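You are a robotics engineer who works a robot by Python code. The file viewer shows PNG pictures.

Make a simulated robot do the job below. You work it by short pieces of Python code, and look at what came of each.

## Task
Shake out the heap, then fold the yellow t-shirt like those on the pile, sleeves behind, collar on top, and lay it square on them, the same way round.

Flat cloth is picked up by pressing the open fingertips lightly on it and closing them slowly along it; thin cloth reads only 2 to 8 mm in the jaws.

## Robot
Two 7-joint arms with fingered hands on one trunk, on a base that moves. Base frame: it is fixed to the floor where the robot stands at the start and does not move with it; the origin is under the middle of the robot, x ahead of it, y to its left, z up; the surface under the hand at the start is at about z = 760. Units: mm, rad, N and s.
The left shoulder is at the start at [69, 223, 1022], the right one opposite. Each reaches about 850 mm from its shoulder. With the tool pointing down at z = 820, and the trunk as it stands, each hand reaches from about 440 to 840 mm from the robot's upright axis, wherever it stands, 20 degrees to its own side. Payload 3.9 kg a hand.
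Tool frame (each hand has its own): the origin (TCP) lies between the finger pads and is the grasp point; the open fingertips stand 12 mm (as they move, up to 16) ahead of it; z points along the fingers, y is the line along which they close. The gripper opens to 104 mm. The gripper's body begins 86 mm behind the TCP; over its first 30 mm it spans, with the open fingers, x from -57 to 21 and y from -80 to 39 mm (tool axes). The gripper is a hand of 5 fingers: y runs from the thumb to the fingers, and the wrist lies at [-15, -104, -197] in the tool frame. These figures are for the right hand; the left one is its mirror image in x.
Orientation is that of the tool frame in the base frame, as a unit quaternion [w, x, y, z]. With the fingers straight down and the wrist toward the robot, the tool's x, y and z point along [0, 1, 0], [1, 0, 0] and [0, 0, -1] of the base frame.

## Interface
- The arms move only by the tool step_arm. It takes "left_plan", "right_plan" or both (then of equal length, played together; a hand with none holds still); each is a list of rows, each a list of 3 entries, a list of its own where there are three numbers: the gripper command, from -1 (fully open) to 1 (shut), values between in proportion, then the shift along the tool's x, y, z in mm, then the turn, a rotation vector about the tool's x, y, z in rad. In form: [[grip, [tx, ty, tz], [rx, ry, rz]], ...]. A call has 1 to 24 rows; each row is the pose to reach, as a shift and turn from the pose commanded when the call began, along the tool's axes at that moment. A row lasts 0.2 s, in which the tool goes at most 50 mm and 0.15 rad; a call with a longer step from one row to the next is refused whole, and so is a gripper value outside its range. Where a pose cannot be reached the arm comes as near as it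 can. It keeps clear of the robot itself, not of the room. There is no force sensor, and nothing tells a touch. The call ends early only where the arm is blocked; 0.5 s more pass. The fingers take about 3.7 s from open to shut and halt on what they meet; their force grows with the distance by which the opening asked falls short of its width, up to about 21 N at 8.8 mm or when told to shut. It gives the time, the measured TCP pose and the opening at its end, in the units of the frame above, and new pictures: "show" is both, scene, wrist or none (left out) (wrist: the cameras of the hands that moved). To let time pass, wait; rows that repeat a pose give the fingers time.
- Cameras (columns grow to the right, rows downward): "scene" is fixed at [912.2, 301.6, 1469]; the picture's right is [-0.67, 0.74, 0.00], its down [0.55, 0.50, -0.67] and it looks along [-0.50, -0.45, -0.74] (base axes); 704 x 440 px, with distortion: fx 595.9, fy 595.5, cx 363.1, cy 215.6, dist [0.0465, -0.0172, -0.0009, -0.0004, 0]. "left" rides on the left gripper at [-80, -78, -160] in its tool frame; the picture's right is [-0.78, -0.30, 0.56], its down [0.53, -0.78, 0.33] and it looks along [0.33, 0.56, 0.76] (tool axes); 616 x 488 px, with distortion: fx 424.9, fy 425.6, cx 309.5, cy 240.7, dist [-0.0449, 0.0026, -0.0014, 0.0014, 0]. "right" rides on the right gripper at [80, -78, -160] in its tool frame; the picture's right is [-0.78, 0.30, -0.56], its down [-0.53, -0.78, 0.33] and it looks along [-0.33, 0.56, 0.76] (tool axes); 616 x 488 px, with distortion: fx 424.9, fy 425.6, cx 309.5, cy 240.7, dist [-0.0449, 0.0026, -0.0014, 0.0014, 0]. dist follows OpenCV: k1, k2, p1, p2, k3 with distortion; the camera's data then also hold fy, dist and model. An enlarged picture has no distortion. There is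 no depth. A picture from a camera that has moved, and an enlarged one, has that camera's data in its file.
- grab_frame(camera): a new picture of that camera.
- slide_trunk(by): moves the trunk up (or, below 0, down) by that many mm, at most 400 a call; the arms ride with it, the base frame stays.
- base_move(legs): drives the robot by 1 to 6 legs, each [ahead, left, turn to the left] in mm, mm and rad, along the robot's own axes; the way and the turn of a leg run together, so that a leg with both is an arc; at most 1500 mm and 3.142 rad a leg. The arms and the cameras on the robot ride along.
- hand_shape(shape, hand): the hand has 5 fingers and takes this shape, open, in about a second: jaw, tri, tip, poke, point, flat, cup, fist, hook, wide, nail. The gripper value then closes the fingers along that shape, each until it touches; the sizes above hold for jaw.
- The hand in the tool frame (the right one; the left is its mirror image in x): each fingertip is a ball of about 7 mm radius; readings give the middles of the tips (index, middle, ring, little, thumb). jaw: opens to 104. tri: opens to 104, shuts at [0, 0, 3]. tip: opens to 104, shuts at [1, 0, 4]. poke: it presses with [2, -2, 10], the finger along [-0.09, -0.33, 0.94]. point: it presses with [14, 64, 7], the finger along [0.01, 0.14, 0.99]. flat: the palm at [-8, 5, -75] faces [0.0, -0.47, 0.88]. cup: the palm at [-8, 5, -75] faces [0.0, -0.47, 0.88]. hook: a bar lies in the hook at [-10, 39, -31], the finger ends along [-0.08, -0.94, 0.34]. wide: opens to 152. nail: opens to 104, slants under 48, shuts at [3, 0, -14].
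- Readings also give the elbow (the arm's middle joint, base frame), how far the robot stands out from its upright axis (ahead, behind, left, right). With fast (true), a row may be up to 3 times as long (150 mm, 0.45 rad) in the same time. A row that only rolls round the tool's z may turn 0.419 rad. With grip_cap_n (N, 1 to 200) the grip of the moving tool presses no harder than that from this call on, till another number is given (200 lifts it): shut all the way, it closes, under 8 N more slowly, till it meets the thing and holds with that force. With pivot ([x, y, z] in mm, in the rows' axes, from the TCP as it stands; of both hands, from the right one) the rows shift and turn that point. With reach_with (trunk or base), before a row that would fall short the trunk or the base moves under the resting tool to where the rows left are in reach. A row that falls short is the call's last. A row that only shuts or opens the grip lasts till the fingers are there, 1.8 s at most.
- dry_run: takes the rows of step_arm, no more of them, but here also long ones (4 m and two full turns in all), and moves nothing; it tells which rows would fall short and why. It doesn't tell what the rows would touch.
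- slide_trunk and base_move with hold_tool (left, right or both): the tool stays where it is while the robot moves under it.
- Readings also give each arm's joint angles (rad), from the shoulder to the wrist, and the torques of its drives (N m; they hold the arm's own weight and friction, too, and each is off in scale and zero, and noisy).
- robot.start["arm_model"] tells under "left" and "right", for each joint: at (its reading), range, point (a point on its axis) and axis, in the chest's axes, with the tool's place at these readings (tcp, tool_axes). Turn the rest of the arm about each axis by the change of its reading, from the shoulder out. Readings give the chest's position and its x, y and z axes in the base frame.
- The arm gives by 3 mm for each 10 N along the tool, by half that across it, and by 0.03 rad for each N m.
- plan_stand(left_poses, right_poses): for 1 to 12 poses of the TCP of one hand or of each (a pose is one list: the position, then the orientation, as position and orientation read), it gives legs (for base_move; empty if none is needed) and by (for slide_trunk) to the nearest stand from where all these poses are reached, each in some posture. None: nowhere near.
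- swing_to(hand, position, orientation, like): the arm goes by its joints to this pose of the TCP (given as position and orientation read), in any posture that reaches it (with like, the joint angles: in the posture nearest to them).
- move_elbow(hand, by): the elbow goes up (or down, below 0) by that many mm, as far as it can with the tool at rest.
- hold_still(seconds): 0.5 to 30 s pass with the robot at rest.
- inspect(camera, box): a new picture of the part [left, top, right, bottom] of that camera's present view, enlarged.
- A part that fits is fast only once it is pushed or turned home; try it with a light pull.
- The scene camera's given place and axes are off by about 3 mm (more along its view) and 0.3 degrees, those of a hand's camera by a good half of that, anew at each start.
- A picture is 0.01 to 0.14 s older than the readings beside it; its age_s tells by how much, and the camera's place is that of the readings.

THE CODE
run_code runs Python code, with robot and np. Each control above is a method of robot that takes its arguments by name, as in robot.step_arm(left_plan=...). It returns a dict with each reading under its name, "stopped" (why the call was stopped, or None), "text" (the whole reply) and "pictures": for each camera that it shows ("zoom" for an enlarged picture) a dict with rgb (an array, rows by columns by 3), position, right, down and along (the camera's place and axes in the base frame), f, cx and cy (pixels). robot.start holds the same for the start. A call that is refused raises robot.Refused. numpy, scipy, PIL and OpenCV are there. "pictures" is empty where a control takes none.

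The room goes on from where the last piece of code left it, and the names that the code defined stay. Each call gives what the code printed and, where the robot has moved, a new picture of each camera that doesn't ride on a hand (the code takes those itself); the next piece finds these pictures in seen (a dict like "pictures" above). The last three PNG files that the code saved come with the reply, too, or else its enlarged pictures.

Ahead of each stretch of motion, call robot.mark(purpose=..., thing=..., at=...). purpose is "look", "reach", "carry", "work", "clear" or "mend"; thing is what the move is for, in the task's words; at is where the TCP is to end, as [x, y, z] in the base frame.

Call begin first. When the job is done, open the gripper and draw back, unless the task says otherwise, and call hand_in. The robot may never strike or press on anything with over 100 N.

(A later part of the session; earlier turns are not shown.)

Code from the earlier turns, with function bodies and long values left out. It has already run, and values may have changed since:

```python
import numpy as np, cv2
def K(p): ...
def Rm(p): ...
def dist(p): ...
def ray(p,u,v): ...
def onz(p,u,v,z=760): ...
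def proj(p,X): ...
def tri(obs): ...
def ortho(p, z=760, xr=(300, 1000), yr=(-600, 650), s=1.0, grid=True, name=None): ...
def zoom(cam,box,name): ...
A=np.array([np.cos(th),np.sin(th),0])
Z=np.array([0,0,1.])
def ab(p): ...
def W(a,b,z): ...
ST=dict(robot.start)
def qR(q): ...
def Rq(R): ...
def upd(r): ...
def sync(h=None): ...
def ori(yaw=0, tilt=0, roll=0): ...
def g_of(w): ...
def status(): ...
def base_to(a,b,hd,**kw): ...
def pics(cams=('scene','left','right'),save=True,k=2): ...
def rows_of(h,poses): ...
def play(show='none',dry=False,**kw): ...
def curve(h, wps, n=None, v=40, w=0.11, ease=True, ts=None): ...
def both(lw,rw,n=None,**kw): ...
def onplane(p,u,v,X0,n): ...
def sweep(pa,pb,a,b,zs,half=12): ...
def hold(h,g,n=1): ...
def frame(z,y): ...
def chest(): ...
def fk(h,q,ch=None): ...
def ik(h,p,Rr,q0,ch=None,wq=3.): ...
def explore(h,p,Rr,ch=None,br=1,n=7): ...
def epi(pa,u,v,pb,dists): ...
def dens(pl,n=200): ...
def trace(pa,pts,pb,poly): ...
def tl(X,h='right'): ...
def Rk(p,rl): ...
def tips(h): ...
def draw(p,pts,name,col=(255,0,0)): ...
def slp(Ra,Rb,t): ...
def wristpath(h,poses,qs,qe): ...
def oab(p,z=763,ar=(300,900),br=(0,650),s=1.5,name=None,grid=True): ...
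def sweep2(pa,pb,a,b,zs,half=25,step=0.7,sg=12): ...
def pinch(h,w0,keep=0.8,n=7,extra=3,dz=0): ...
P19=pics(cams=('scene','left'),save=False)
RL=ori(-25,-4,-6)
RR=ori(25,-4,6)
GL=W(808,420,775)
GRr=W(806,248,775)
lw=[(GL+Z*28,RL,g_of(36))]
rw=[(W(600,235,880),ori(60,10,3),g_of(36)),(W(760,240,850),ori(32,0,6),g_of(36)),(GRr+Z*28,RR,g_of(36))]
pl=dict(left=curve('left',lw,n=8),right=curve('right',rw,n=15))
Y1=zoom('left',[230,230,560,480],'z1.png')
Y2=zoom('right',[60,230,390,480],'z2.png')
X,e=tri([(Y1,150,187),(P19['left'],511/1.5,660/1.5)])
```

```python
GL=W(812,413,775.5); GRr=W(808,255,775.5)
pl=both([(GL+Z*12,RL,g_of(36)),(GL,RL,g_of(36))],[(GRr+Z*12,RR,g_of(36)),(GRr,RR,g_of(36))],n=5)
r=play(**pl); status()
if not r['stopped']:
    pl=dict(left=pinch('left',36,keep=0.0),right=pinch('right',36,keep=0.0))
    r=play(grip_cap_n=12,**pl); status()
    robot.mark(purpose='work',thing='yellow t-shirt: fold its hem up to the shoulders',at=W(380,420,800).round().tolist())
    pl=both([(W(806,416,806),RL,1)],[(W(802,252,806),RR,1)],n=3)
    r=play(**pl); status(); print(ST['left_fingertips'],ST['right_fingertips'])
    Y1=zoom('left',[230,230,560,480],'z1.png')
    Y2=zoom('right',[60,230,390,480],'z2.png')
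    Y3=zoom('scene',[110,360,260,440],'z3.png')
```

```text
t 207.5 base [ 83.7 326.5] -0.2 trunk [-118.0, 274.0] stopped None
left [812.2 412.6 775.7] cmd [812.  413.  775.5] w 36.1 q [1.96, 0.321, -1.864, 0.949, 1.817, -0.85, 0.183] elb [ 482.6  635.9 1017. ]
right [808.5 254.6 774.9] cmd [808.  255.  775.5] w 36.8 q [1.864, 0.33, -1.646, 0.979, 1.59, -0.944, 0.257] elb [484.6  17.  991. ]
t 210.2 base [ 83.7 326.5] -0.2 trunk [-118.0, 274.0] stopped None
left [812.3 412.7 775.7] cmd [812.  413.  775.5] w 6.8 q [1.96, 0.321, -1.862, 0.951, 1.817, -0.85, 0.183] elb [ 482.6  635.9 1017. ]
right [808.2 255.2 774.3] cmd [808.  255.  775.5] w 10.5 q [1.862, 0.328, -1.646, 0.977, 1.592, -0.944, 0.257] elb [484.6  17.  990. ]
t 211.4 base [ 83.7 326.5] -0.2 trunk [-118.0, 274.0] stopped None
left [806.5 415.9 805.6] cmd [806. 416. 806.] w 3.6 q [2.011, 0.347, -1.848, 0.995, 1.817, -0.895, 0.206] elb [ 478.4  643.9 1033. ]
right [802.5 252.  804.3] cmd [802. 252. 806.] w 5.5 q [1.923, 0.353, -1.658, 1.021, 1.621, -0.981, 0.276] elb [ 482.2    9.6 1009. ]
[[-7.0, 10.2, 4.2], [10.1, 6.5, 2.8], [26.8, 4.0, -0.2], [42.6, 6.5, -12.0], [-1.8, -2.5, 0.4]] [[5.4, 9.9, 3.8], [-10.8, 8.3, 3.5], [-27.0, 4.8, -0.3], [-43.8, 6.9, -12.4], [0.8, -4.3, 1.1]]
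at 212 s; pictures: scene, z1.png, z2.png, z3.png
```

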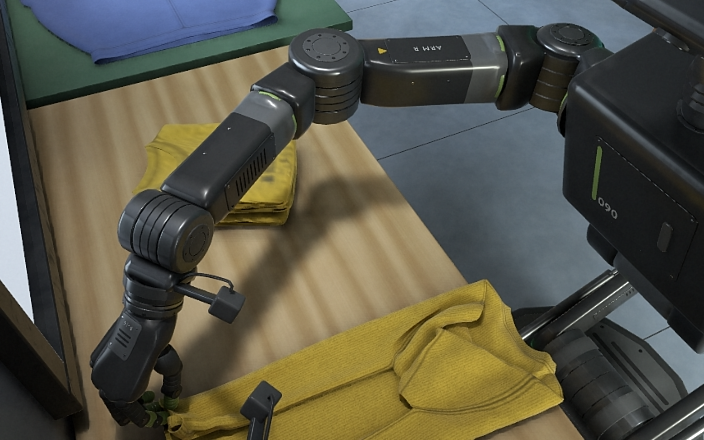

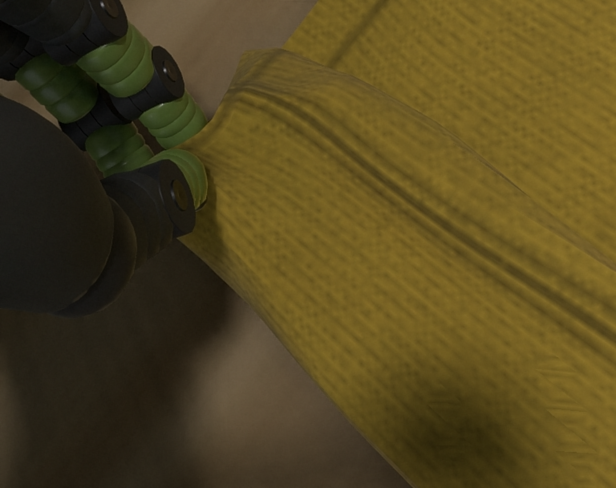

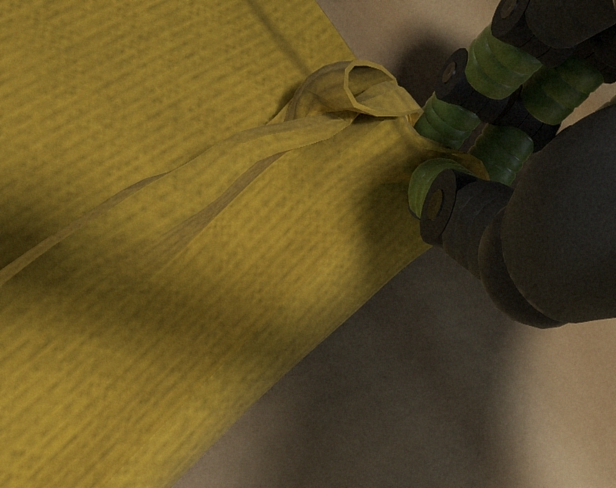

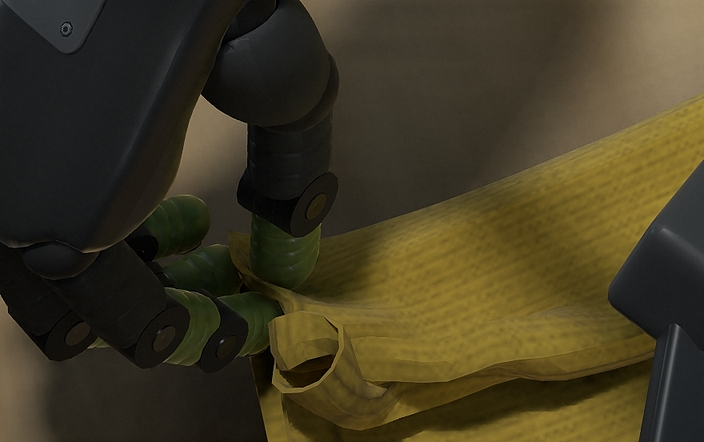

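```python
RL1=ori(-25,5,-6); RR1=ori(25,5,6)
pts=[(770,865),(712,918),(640,945)]
pl=both([(W(a_,419,z_),RL1,1) for a_,z_ in pts],[(W(a_-3,251,z_),RR1,1) for a_,z_ in pts],v=25)
d=play(dry=True,**pl)
if 'every row' in d['text']:
    r=play(**pl); status()
    P20=pics(('left',),k=1.5)
```

```text
every row is in reach
left fingertips at the last pose, as now bent (base frame): [[752.0, 138.0, 942.0], [763.0, 151.0, 941.0], [772.0, 166.0, 942.0], [786.0, 177.0, 953.0], [747.0, 151.0, 944.0]]
right fingertips at the last pose, as now bent (base frame): [[695.0, 2.0, 942.0], [694.0, -15.0, 941.0], [692.0, -31.0, 942.0], [693.0, -48.0, 952.0], [681.0, -4.0, 943.0]]
t 214.5 base [ 83.7 326.5] -0.2 trunk [-118.0, 274.0] stopped None
left [640.1 419.  944.6] cmd [640. 419. 945.] w 3.4 q [2.461, 0.738, -1.89, 1.874, 1.614, -0.923, 0.805] elb [ 378.1  756.6 1128. ]
right [637.3 251.  943.4] cmd [637. 251. 945.] w 4.9 q [2.257, 0.733, -1.628, 1.881, 1.489, -1.089, 0.855] elb [ 403.3  -99.8 1088. ]
at 215 s; pictures: scene, left.png
```

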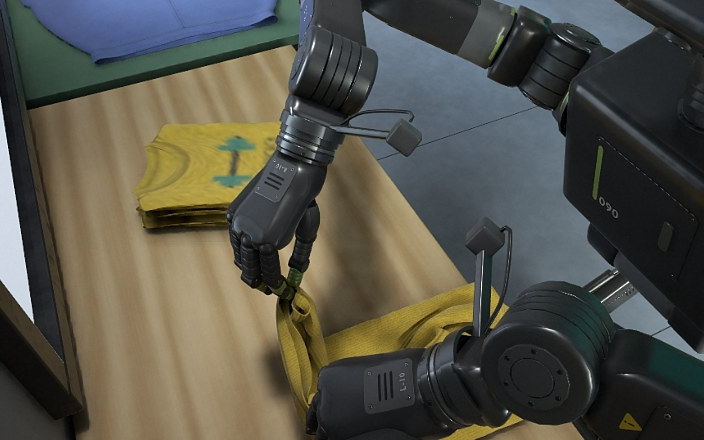

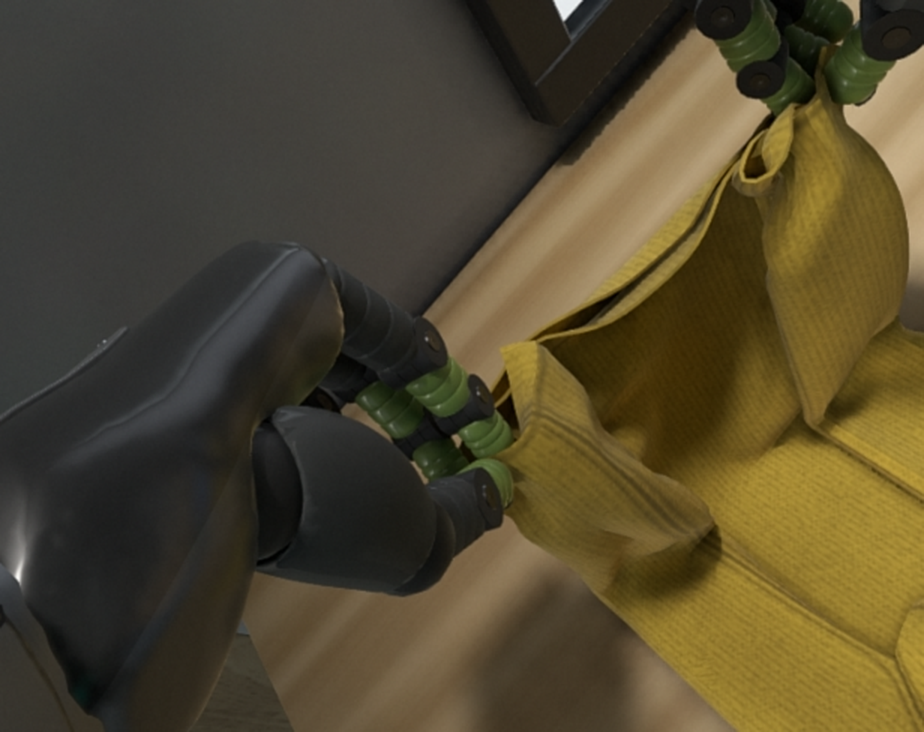

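```python
r=base_to(-62,328,0); status()
RL2=ori(-25,0,-6); RR2=ori(25,0,6)
pts=[(435,890),(398,840),(385,815)]
pl=both([(W(a_,422,z_),RL2,1) for a_,z_ in pts],[(W(a_-5,250,z_),RR2,1) for a_,z_ in pts],v=20)
d=play(dry=True,**pl)
if 'every row' in d['text']:
    r=play(**pl); status()
    P20=pics(('scene','left','right'),k=1.5)
```

```text
t 216.8 base [-62.6 329. ] 0.2 trunk [-118.0, 274.0] stopped None
left [495.  422.6 944.3] cmd [495.  422.6 944.3] w 3.4 q [2.459, 0.737, -1.89, 1.874, 1.616, -0.923, 0.803] elb [ 230.6  758.8 1127. ]
right [493.2 254.6 943.1] cmd [493.2 254.6 943.1] w 4.0 q [2.257, 0.731, -1.628, 1.88, 1.489, -1.089, 0.853] elb [ 261.3  -97.6 1087. ]
every row is in reach
left fingertips at the last pose, as now bent (base frame): [[516.0, 236.0, 812.0], [526.0, 249.0, 811.0], [536.0, 264.0, 812.0], [551.0, 274.0, 822.0], [511.0, 249.0, 814.0]]
right fingertips at the last pose, as now bent (base frame): [[455.0, 97.0, 812.0], [453.0, 80.0, 811.0], [451.0, 64.0, 813.0], [454.0, 47.0, 823.0], [441.0, 91.0, 814.0]]
t 220.3 base [-62.6 329. ] 0.2 trunk [-118.0, 274.0] stopped None
left [384.9 421.8 814.2] cmd [385. 422. 815.] w 3.4 q [2.354, 0.826, -2.037, 2.325, 1.182, -0.897, 1.269] elb [ 229.3  780.9 1090. ]
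right [379.4 249.8 815.3] cmd [380. 250. 815.] w 4.0 q [2.115, 0.841, -1.756, 2.346, 1.143, -1.093, 1.251] elb [ 251.8 -125.1 1042. ]
at 220 s; pictures: scene, scene.png, left.png, right.png
```

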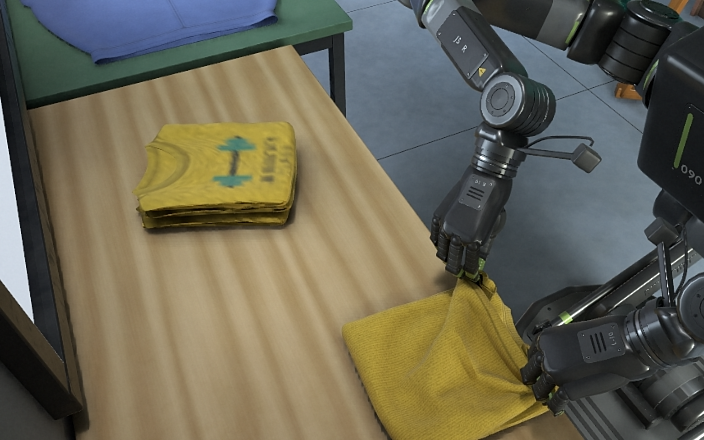

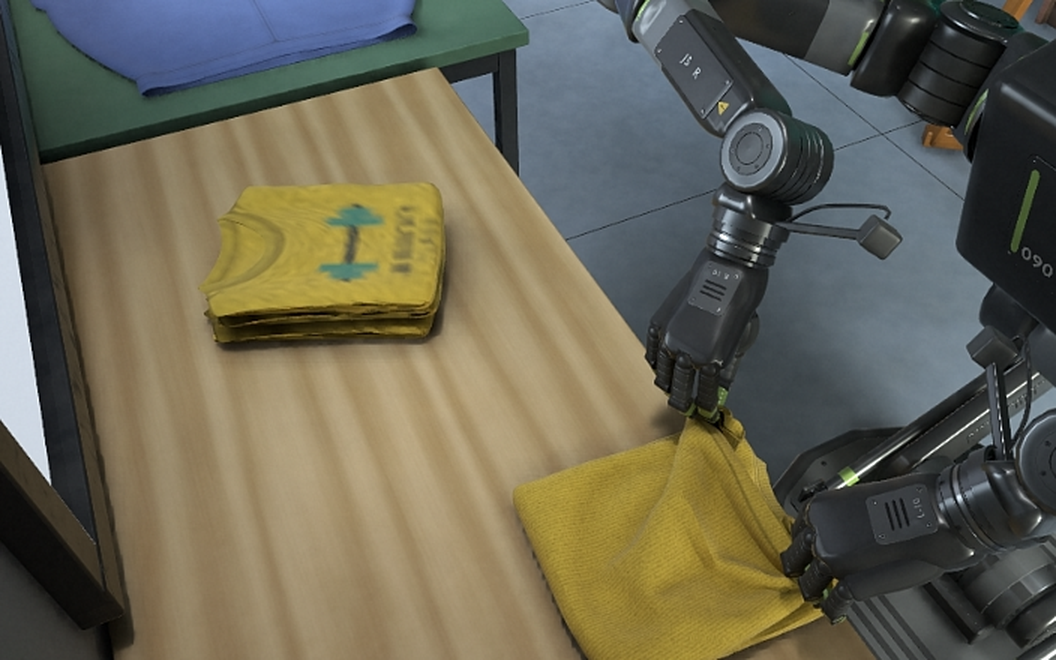

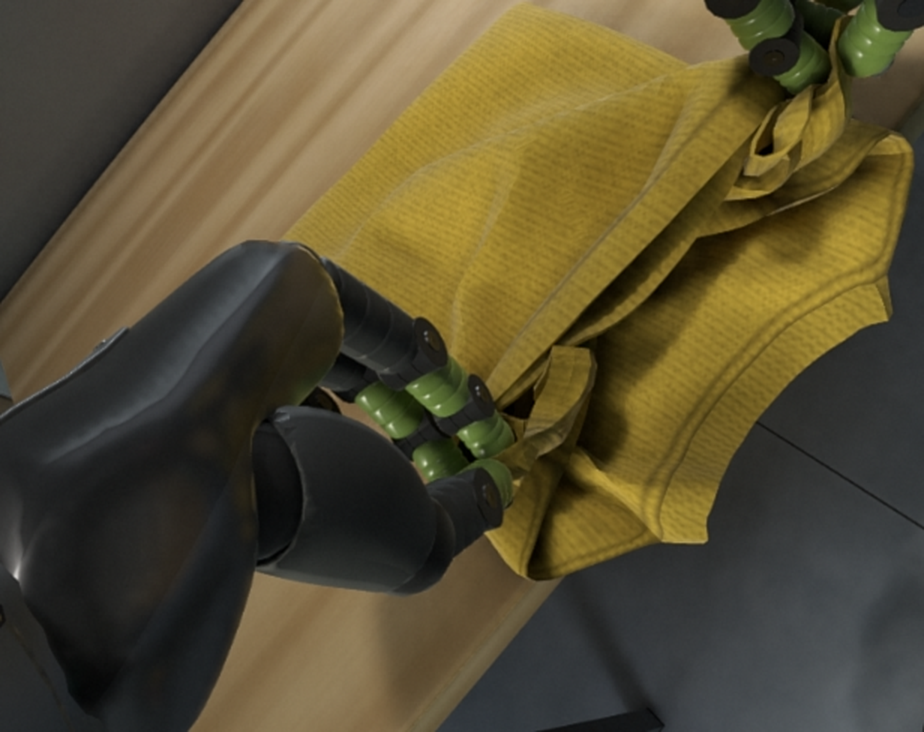

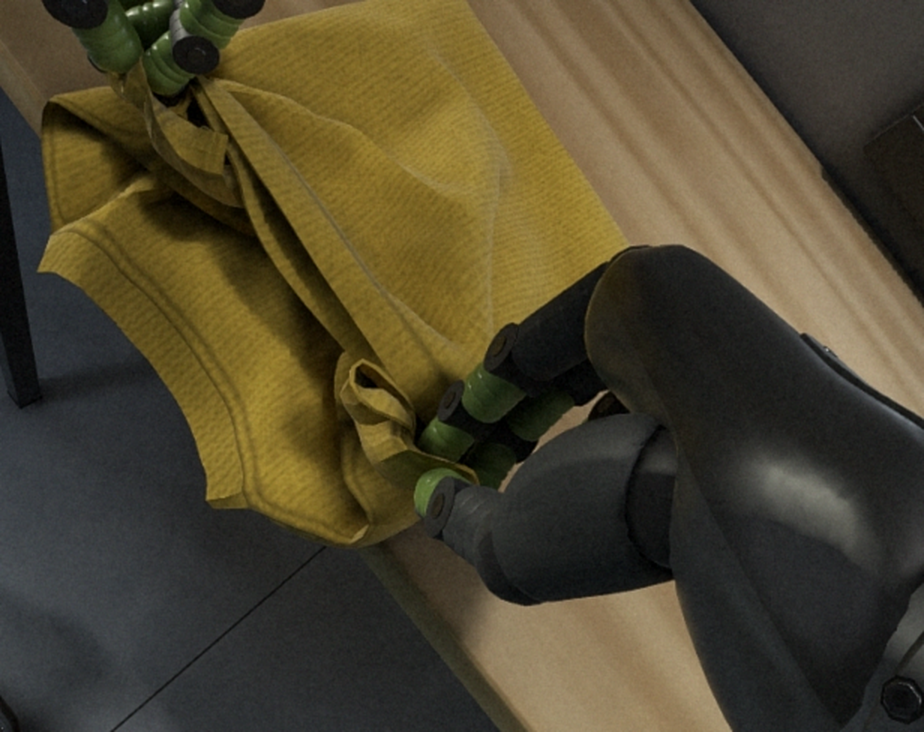

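```python
oab(P20['scene'],z=775,name='o1.png',ar=(300,650),br=(170,500),s=2.5)
oab(P20['left'],z=775,name='o2.png',ar=(300,650),br=(170,500),s=2.5)
L20,R20=P20['left'],P20['right']
for n_,o in dict(neckR=[(L20,888/1.5,321/1.5),(R20,207/1.5,503/1.5)],neckL=[(L20,706/1.5,542/1.5),(R20,38/1.5,270/1.5)],shR=[(L20,910/1.5,145/1.5),(R20,358/1.5,543/1.5)],shL=[(L20,527/1.5,578/1.5),(R20,47/1.5,102/1.5)],foldR=[(L20,525/1.5,3/1.5),(P20['scene'],343,327)]).items():
    X,e=tri(o); print(n_,ab(X),np.round(e,1))
```

```text
neckR [337.2 293.2 745.5] [0.2 0.2]
neckL [337.5 392.2 754.4] [0.1 0.1]
shR [357.6 251.  780.1] [0.3 0.3]
shL [369.3 439.1 775. ] [0.3 0.3]
foldR [570.3 224.8 772.2] [0.7 0.7]
at 220 s; pictures: o1.png, o2.png
```

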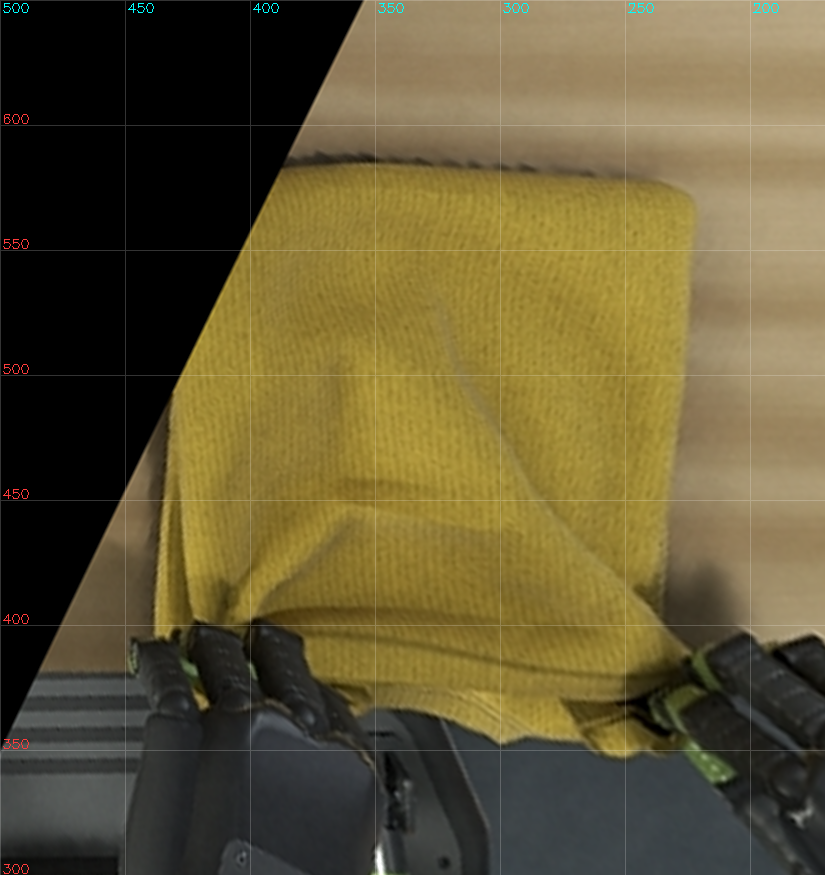

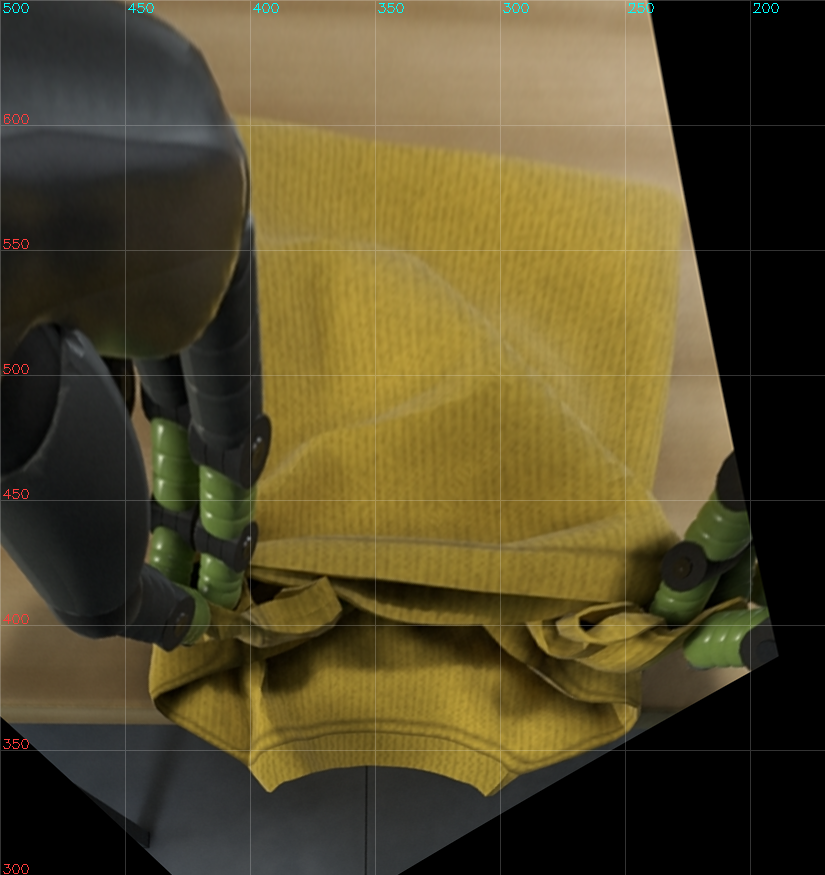

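```python
RL2=ori(-25,-3,-6); RR2=ori(25,-3,6)
pL=W(364,427,797); pR=W(355,256,799)
pl=both([(pL,RL2,1)],[(pR,RR2,1)],n=4)
d=play(dry=True,**pl)
if 'every row' in d['text']:
    r=play(**pl); status()
    P21=pics(('left','right'),k=1.5)
```

```text
every row is in reach
left fingertips at the last pose, as now bent (base frame): [[498.0, 248.0, 793.0], [509.0, 262.0, 793.0], [519.0, 277.0, 794.0], [534.0, 286.0, 804.0], [493.0, 261.0, 796.0]]
right fingertips at the last pose, as now bent (base frame): [[434.0, 112.0, 795.0], [432.0, 95.0, 795.0], [430.0, 79.0, 796.0], [434.0, 62.0, 806.0], [420.0, 106.0, 799.0]]
t 221.7 base [-62.5 329. ] 0.2 trunk [-118.0, 274.0] stopped None
left [364.2 427.2 796.3] cmd [364. 427. 797.] w 3.4 q [2.328, 0.838, -2.053, 2.372, 1.164, -0.918, 1.29] elb [ 229.1  784.  1083. ]
right [354.6 255.5 799.6] cmd [355. 256. 799.] w 4.0 q [2.091, 0.808, -1.763, 2.389, 1.136, -1.136, 1.321] elb [ 261.5 -116.9 1038. ]
at 222 s; pictures: scene, left.png, right.png
```

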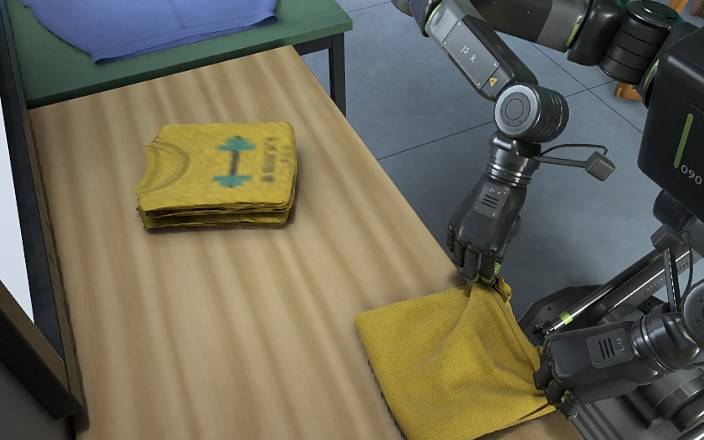

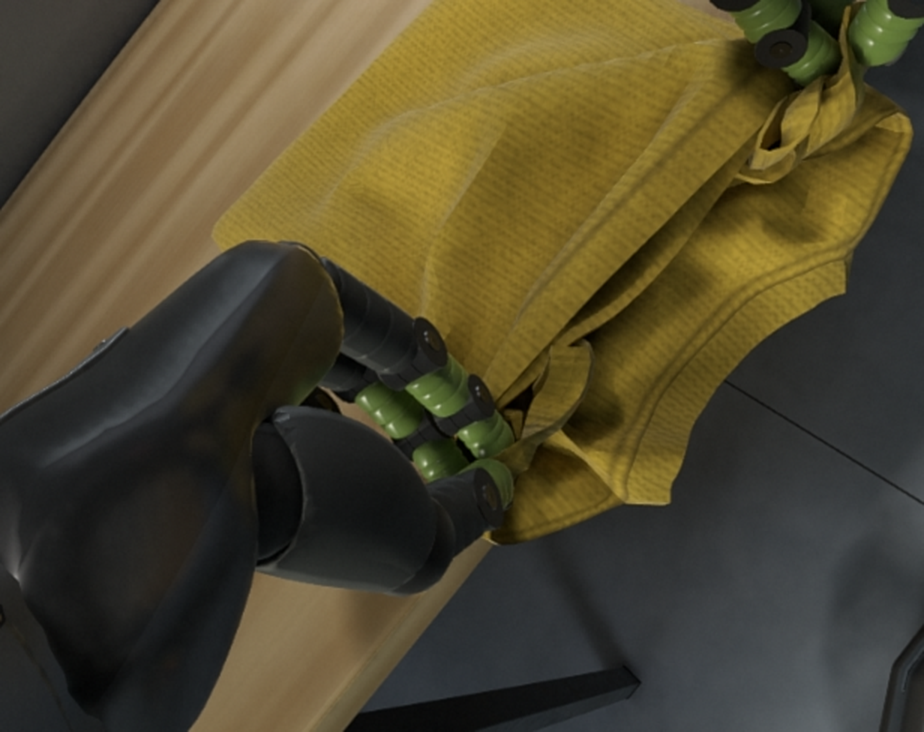

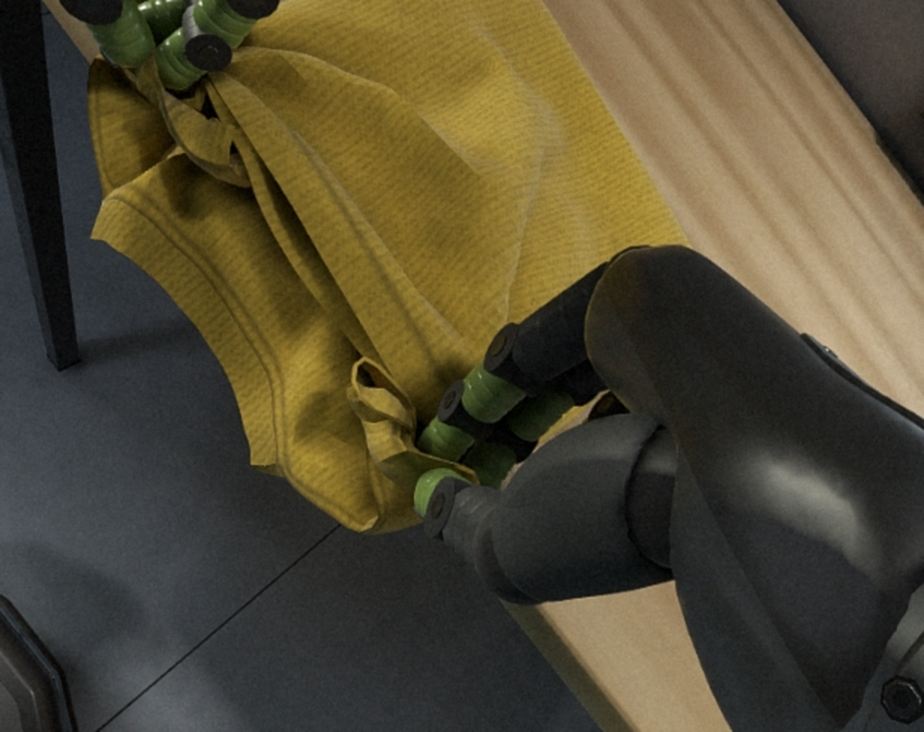

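```python
L21,R21=P21['left'],P21['right']; S21=seen['scene']
for n_,o in dict(neckR=[(L21,845/1.5,294/1.5),(R21,251/1.5,466/1.5)],neckL=[(L21,670/1.5,504/1.5),(R21,91/1.5,238/1.5)],shR=[(L21,909/1.5,120/1.5),(R21,368/1.5,528/1.5)],shL=[(L21,490/1.5,541/1.5),(R21,95/1.5,60/1.5)],flapR=[(L21,737/1.5,180/1.5),(R21,362/1.5,358/1.5)]).items():
    X,e=tri(o); print(n_,ab(X),np.round(e,1))
print('hem');[print(ab(X),round(e,1),i) for X,e,i in trace(L21,[(540/1.5,358/1.5),(620/1.5,265/1.5),(700/1.5,185/1.5)],R21,np.array([(205,85),(250,165),(300,250),(350,330),(400,400)])/1.5)]
print(ab(onz(S21,356,316,773)),ab(onz(L21,213/1.5,237/1.5,775)))
```

```text
neckR [329.5 298.9 729.4] [0. 0.]
neckL [329.4 396.3 744.5] [0.1 0.1]
shR [335.1 258.2 772.7] [0.2 0.2]
shL [359.8 442.2 771.8] [0.3 0.3]
flapR [364.4 302.8 783.8] [0.4 0.4]
hem
[359.5 387.6 819.8] 0.4 0
[339.4 365.2 852.2] 0.3 0
[331.1 347.8 862.3] 0.0 26
[547.2 216.6 773. ] [590.4 432.7 775. ]
at 222 s; pictures: none, as the robot has not moved
```

```python
pL=W(353,430,793); pR=W(354,256,797)
pl=both([(pL,RL2,1)],[(pR,RR2,1)],n=3)
pl['left']+=[(pL+Z*0.5*i,RL2,g_of(30)) for i in range(6)]; pl['right']+=[(pR+Z*0.5*i,RR2,g_of(30)) for i in range(6)]
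for i in range(1,4):
    pl['left'].append((pL+W(1*i,2*i,3+15*i),RL2,g_of(60))); pl['right'].append((pR+W(1*i,-2*i,3+15*i),RR2,g_of(60)))
d=play(dry=True,**pl)
if 'every row' in d['text']:
    robot.mark(purpose='clear',thing='hem of the yellow t-shirt: let go',at=(pL+W(3,6,48)).round().tolist())
    r=play(**pl); status()
    P22=pics(('left','right'),k=1.5)
```

```text
every row is in reach
left fingertips at the last pose, as now bent (base frame): [[494.0, 260.0, 837.0], [505.0, 273.0, 836.0], [514.0, 288.0, 838.0], [529.0, 297.0, 848.0], [489.0, 273.0, 840.0]]
right fingertips at the last pose, as now bent (base frame): [[434.0, 106.0, 841.0], [432.0, 89.0, 841.0], [430.0, 72.0, 842.0], [433.0, 55.0, 852.0], [419.0, 100.0, 845.0]]
t 225.2 base [-62.6 329. ] 0.2 trunk [-118.0, 274.0] stopped None
left [356.  436.3 840. ] cmd [356. 436. 841.] w 58.6 q [2.445, 0.888, -2.009, 2.382, 1.354, -0.953, 1.183] elb [ 205.3  794.9 1103. ]
right [356.3 249.7 845.2] cmd [357. 250. 845.] w 59.5 q [2.185, 0.834, -1.693, 2.363, 1.316, -1.164, 1.236] elb [ 247.9 -123.4 1062. ]
at 225 s; pictures: scene, left.png, right.png
```

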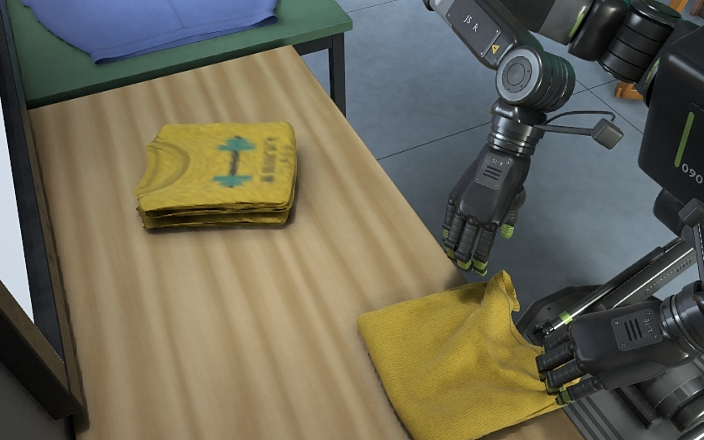

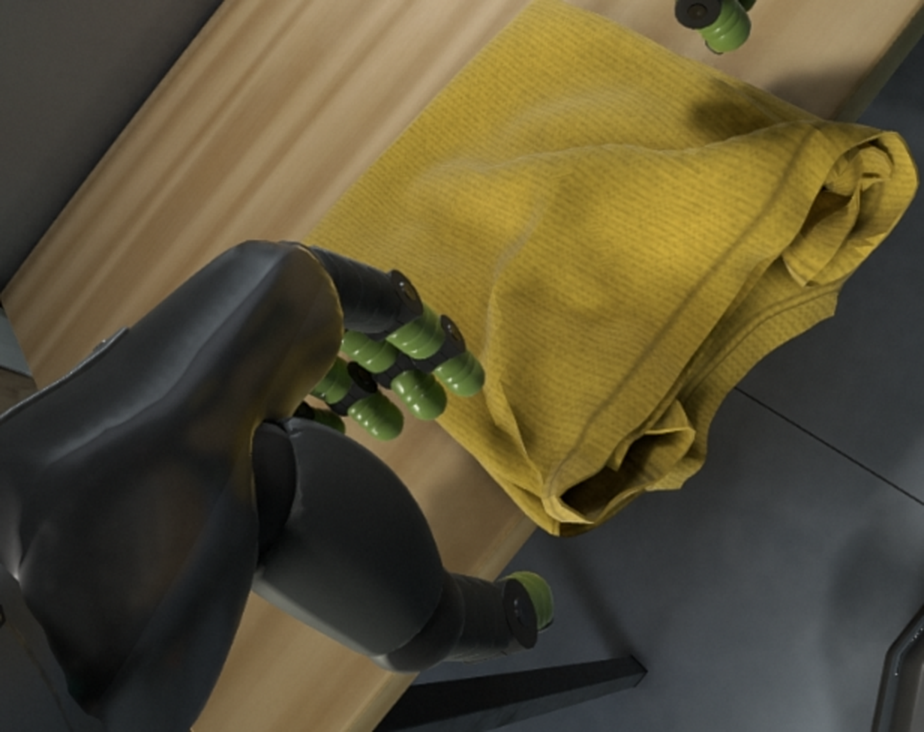

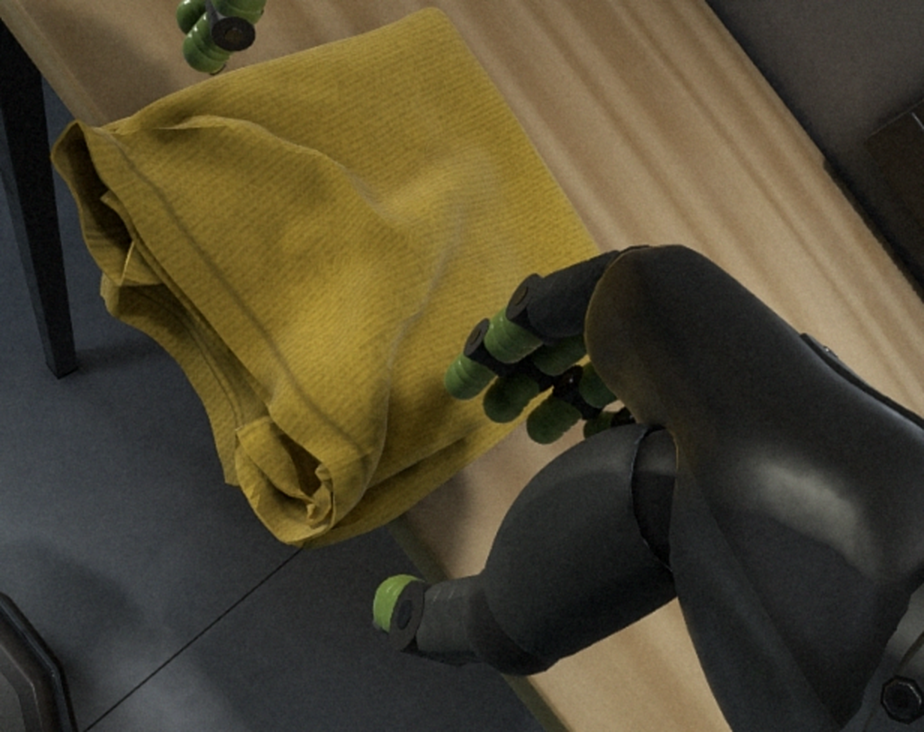

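```python
robot.mark(purpose='reach',thing='collar end of the folded yellow t-shirt',at=W(375,420,780).round().tolist())
r=base_to(-215,340,0); status()
RL=ori(-28,50); RR=ori(28,50)
pl=both([(W(272,470,775),RL,g_of(76))],[(W(262,222,775),RR,g_of(76))],v=25)
d=play(dry=True,**pl)
if 'every row' in d['text']:
    r=play(**pl); status()
    P23=pics(('left','right'),k=2)
```

```text
t 227.5 base [-214.4  338.1] 0.4 trunk [-118.0, 274.0] stopped None
left [203.3 444.9 840.1] cmd [203.3 444.9 840.1] w 58.8 q [2.445, 0.887, -2.007, 2.381, 1.356, -0.955, 1.183] elb [  53.   803.8 1103. ]
right [202.4 258.7 845. ] cmd [202.4 258.7 845. ] w 59.5 q [2.185, 0.834, -1.693, 2.365, 1.316, -1.164, 1.236] elb [  92.1 -113.9 1062. ]
left hand would fall short: row 5, 6, 7, 8, 9, 10 (row 5: joint 4 at its end (1 is at the shoulder); short by 9.0 mm and 0.087 rad; another posture of the arm reaches the last pose; with reach_with the robot looks for a place from which the rows are in reach)
right hand would fall short: row 5, 6, 7, 8, 9, 10, 11 (row 5: joint 4 at its end (1 is at the shoulder); short by 10.0 mm and 0.105 rad; another posture of the arm reaches the last pose; with reach_with the robot looks for a place from which the rows are in reach)
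left fingertips at the last pose, as now bent (base frame): [[440.0, 310.0, 802.0], [453.0, 321.0, 802.0], [463.0, 334.0, 804.0], [469.0, 350.0, 814.0], [414.0, 352.0, 745.0]]
right fingertips at the last pose, as now bent (base frame): [[352.0, 117.0, 801.0], [354.0, 100.0, 801.0], [353.0, 83.0, 804.0], [347.0, 68.0, 814.0], [304.0, 106.0, 744.0]]
at 228 s; pictures: scene
```

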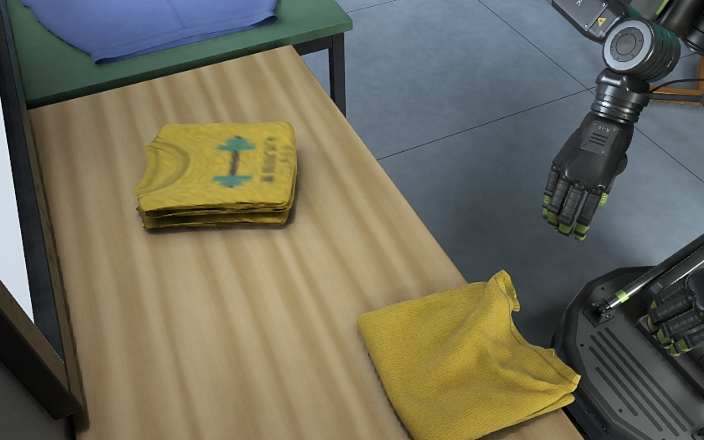

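```python
S23=seen['scene']
r=robot.slide_trunk(by=110); upd(r); sync(); status()
pl=both([(W(265,465,860),ori(-27,25,-3),g_of(76)),(W(280,470,778),RL,g_of(76))],[(W(258,232,860),ori(27,25,3),g_of(76)),(W(270,225,778),RR,g_of(76))],v=28)
d=play(dry=True,**pl)
if 'every row' in d['text']:
    r=play(**pl); status()
    P23=pics(('left','right'),k=2)
```

```text
t 229.5 base [-214.4  338.1] 0.4 trunk [-228.0, 164.0] stopped None
left [204.  444.8 949.2] cmd [204.  444.8 949.2] w 58.8 q [1.585, 0.885, -1.325, 2.224, 1.227, -1.295, 0.951] elb [  42.6  802.8 1095. ]
right [202.9 258.8 953.7] cmd [202.9 258.8 953.7] w 59.5 q [1.485, 0.768, -1.194, 2.21, 1.175, -1.435, 0.995] elb [  69.6  -98.1 1071. ]
every row is in reach
left fingertips at the last pose, as now bent (base frame): [[447.0, 308.0, 806.0], [460.0, 319.0, 806.0], [470.0, 332.0, 808.0], [476.0, 348.0, 818.0], [421.0, 350.0, 749.0]]
right fingertips at the last pose, as now bent (base frame): [[361.0, 117.0, 806.0], [363.0, 100.0, 806.0], [361.0, 83.0, 808.0], [356.0, 68.0, 818.0], [313.0, 106.0, 749.0]]
t 232.8 base [-214.4  338.1] 0.4 trunk [-228.0, 164.0] stopped None
left [279.3 470.3 780. ] cmd [280. 470. 778.] w 75.7 q [0.335, 0.853, -0.876, 1.93, -1.143, -0.365, 1.897] elb [-113.9  798.1  891. ]
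right [270.6 224.7 780.4] cmd [270. 225. 778.] w 77.4 q [0.283, 0.803, -0.843, 1.962, -1.075, -0.38, 1.765] elb [-118.5 -110.1  876. ]
at 233 s; pictures: scene, left.png, right.png
```

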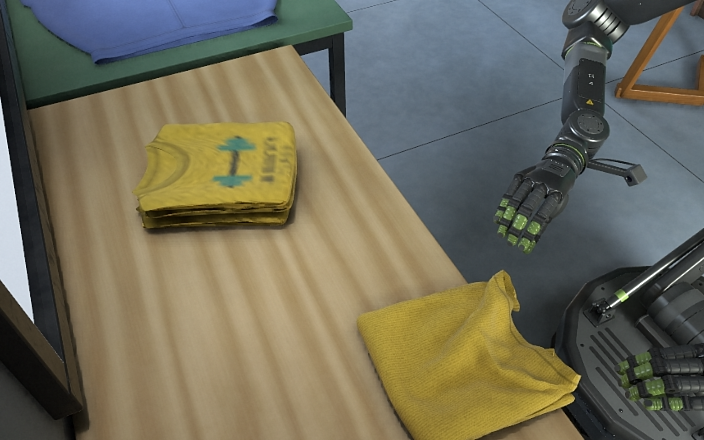

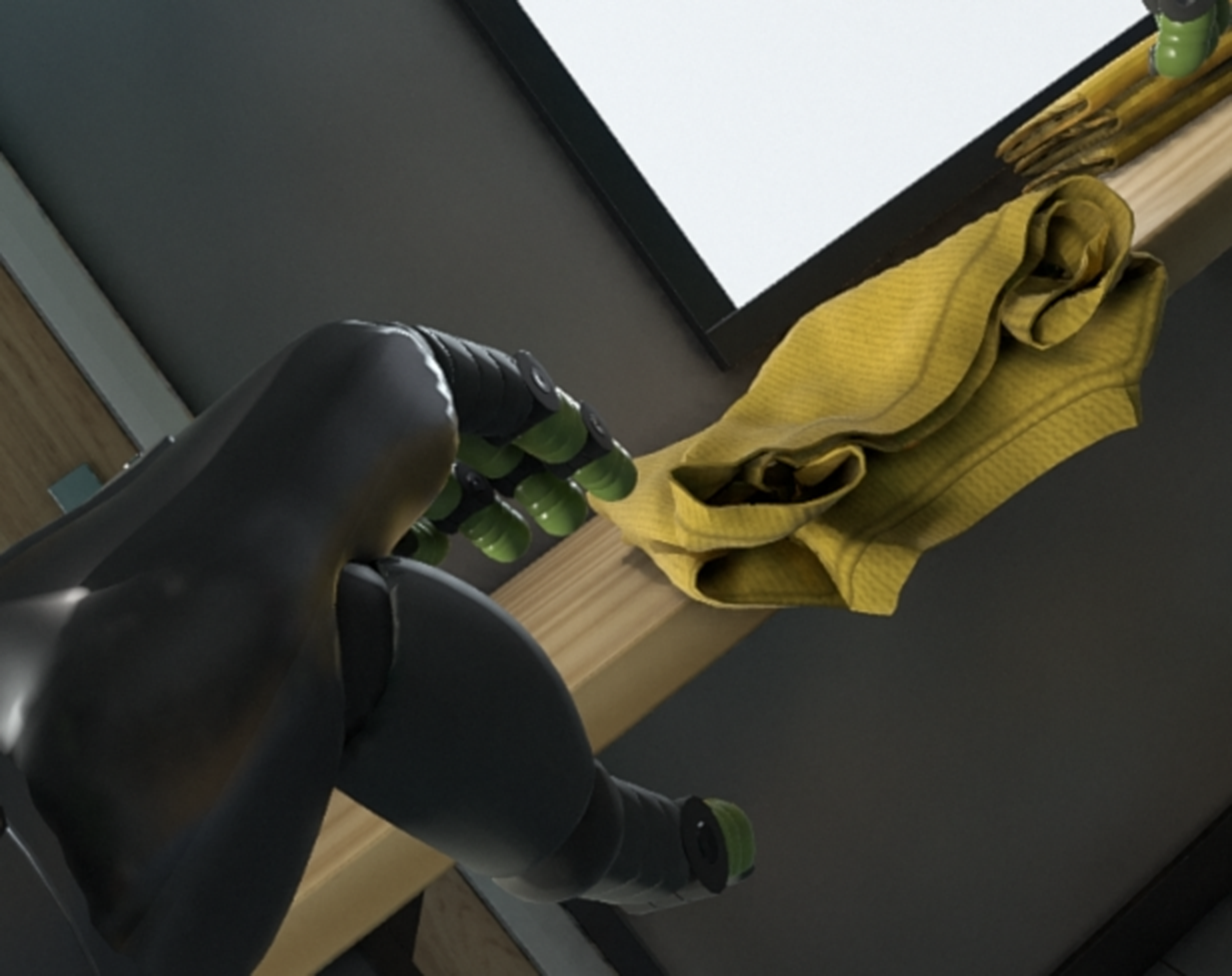

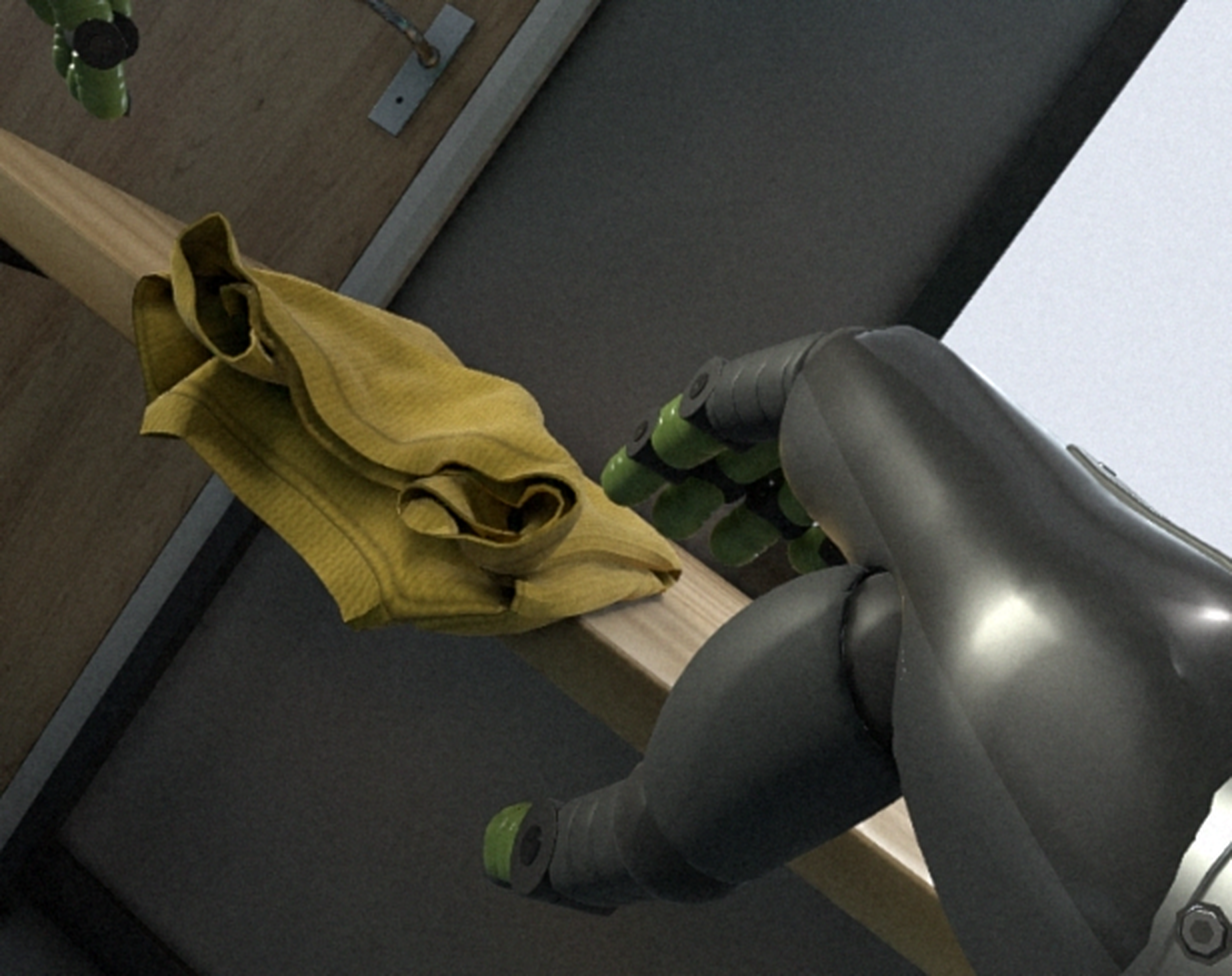

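```python
L23,R23=P23['left'],P23['right']
for n_,(l,r_) in dict(shL=((697,590),(135,284)),neckL=((893,613),(141,433)),collL=((850,606),(152,402)),neckR=((1138,427),(345,620)),collR=((1140,388),(387,618)),shR=((1166,275),(512,609)),shRtop=((1148,254),(517,581)),hemL=((672,472),(218,214)),hemLlow=((700,504),(176,240)),flapL=((860,447),(240,358)),hemR=((1128,208),(578,497)),hemRtop=((1065,179),(525,478)),flapR=((1040,347),(402,505))).items():
    X,e=tri([(L23,l[0]/2,l[1]/2),(R23,r_[0]/2,r_[1]/2)]); print(n_,ab(X),np.round(e,1))
print('edge',ab(onz(L23,560/2,686/2,760)),ab(onz(R23,640/2,668/2,760)))
oab(seen['scene'],z=778,name='o1.png',ar=(300,650),br=(170,500),s=2.5);
```

```text
shL [350.4 441.  762.5] [1.6 1.6]
neckL [338.3 397.4 723.6] [0.5 0.5]
collL [345.2 405.4 731.9] [0.8 0.8]
neckR [330.5 296.6 721.8] [0.5 0.5]
collR [332.6 286.4 730.3] [0.3 0.3]
shR [331.7 255.7 755.9] [1.8 1.8]
shRtop [329.4 259.  765. ] [1. 1.]
hemL [347.2 426.2 799.3] [0.4 0.4]
hemLlow [338.1 426.8 785.8] [1.2 1.2]
flapL [332.1 377.4 769.7] [2.3 2.3]
hemR [326.1 258.9 789.1] [8.6 8.6]
hemRtop [323.6 273.9 796.8] [3.6 3.6]
flapR [337.2 305.1 760.6] [0.3 0.3]
edge [382.4 494.3 760. ] [365.2 214.  760. ]
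at 233 s; pictures: o1.png
```

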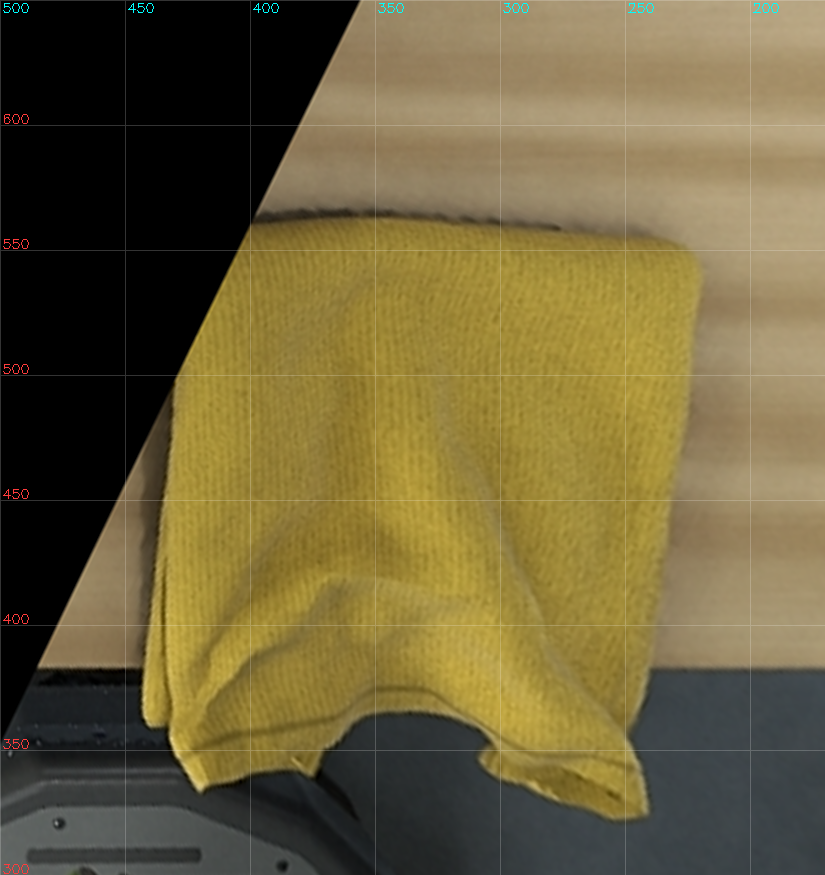

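```python
RL=ori(-28,68); RR=ori(24,68)
CL=W(368,419,775)-RL[:,2]*3.5; CR=W(358,272,774)-RR[:,2]*3.5
GL=CL+A*8; GRr=CR+A*8
pl=both([(GL-W(45,-20,0),RL,g_of(76)),(GL,RL,g_of(76))],[(GRr-W(45,18,0),RR,g_of(76)),(GRr,RR,g_of(76))],v=18,w=0.09)
d=play(dry=True,**pl)
if 'every row' in d['text']:
    r=play(**pl); status()
    print([ab(x) for x in tips('left')]);print([ab(x) for x in tips('right')])
    Y1=zoom('left',[200,190,560,470],'z1.png')
    Y2=zoom('right',[60,190,420,470],'z2.png')
```

```text
every row is in reach
left fingertips at the last pose, as now bent (base frame): [[511.0, 232.0, 818.0], [524.0, 243.0, 818.0], [533.0, 256.0, 820.0], [538.0, 276.0, 827.0], [493.0, 263.0, 734.0]]
right fingertips at the last pose, as now bent (base frame): [[458.0, 123.0, 818.0], [459.0, 106.0, 818.0], [456.0, 88.0, 820.0], [444.0, 74.0, 826.0], [424.0, 115.0, 734.0]]
t 235.5 base [-214.4  338.1] 0.4 trunk [-228.0, 164.0] stopped None
left [372.7 421.1 778. ] cmd [373.1 420.5 776.3] w 75.7 q [0.555, 0.545, -1.007, 1.414, -2.04, -0.583, 2.74] elb [-42.5 716.9 854. ]
right [363.4 270.8 776.7] cmd [363.  270.7 775.3] w 77.4 q [0.468, 0.48, -0.927, 1.461, -1.96, -0.578, 2.548] elb [-57.  -21.8 835. ]
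[array([388.1, 406.1, 818.4]), array([395.9, 421.4, 818.6]), array([400.8, 436.7, 820.4]), array([398.1, 456.9, 827.2]), array([359.8, 427.7, 733.6])]
[array([379.4, 285. , 817. ]), array([386.5, 268.9, 816.9]), array([390.5, 252.2, 819.2]), array([384.6, 234.2, 824.5]), array([350.9, 265.7, 733.1])]
at 236 s; pictures: scene, z1.png, z2.png
```

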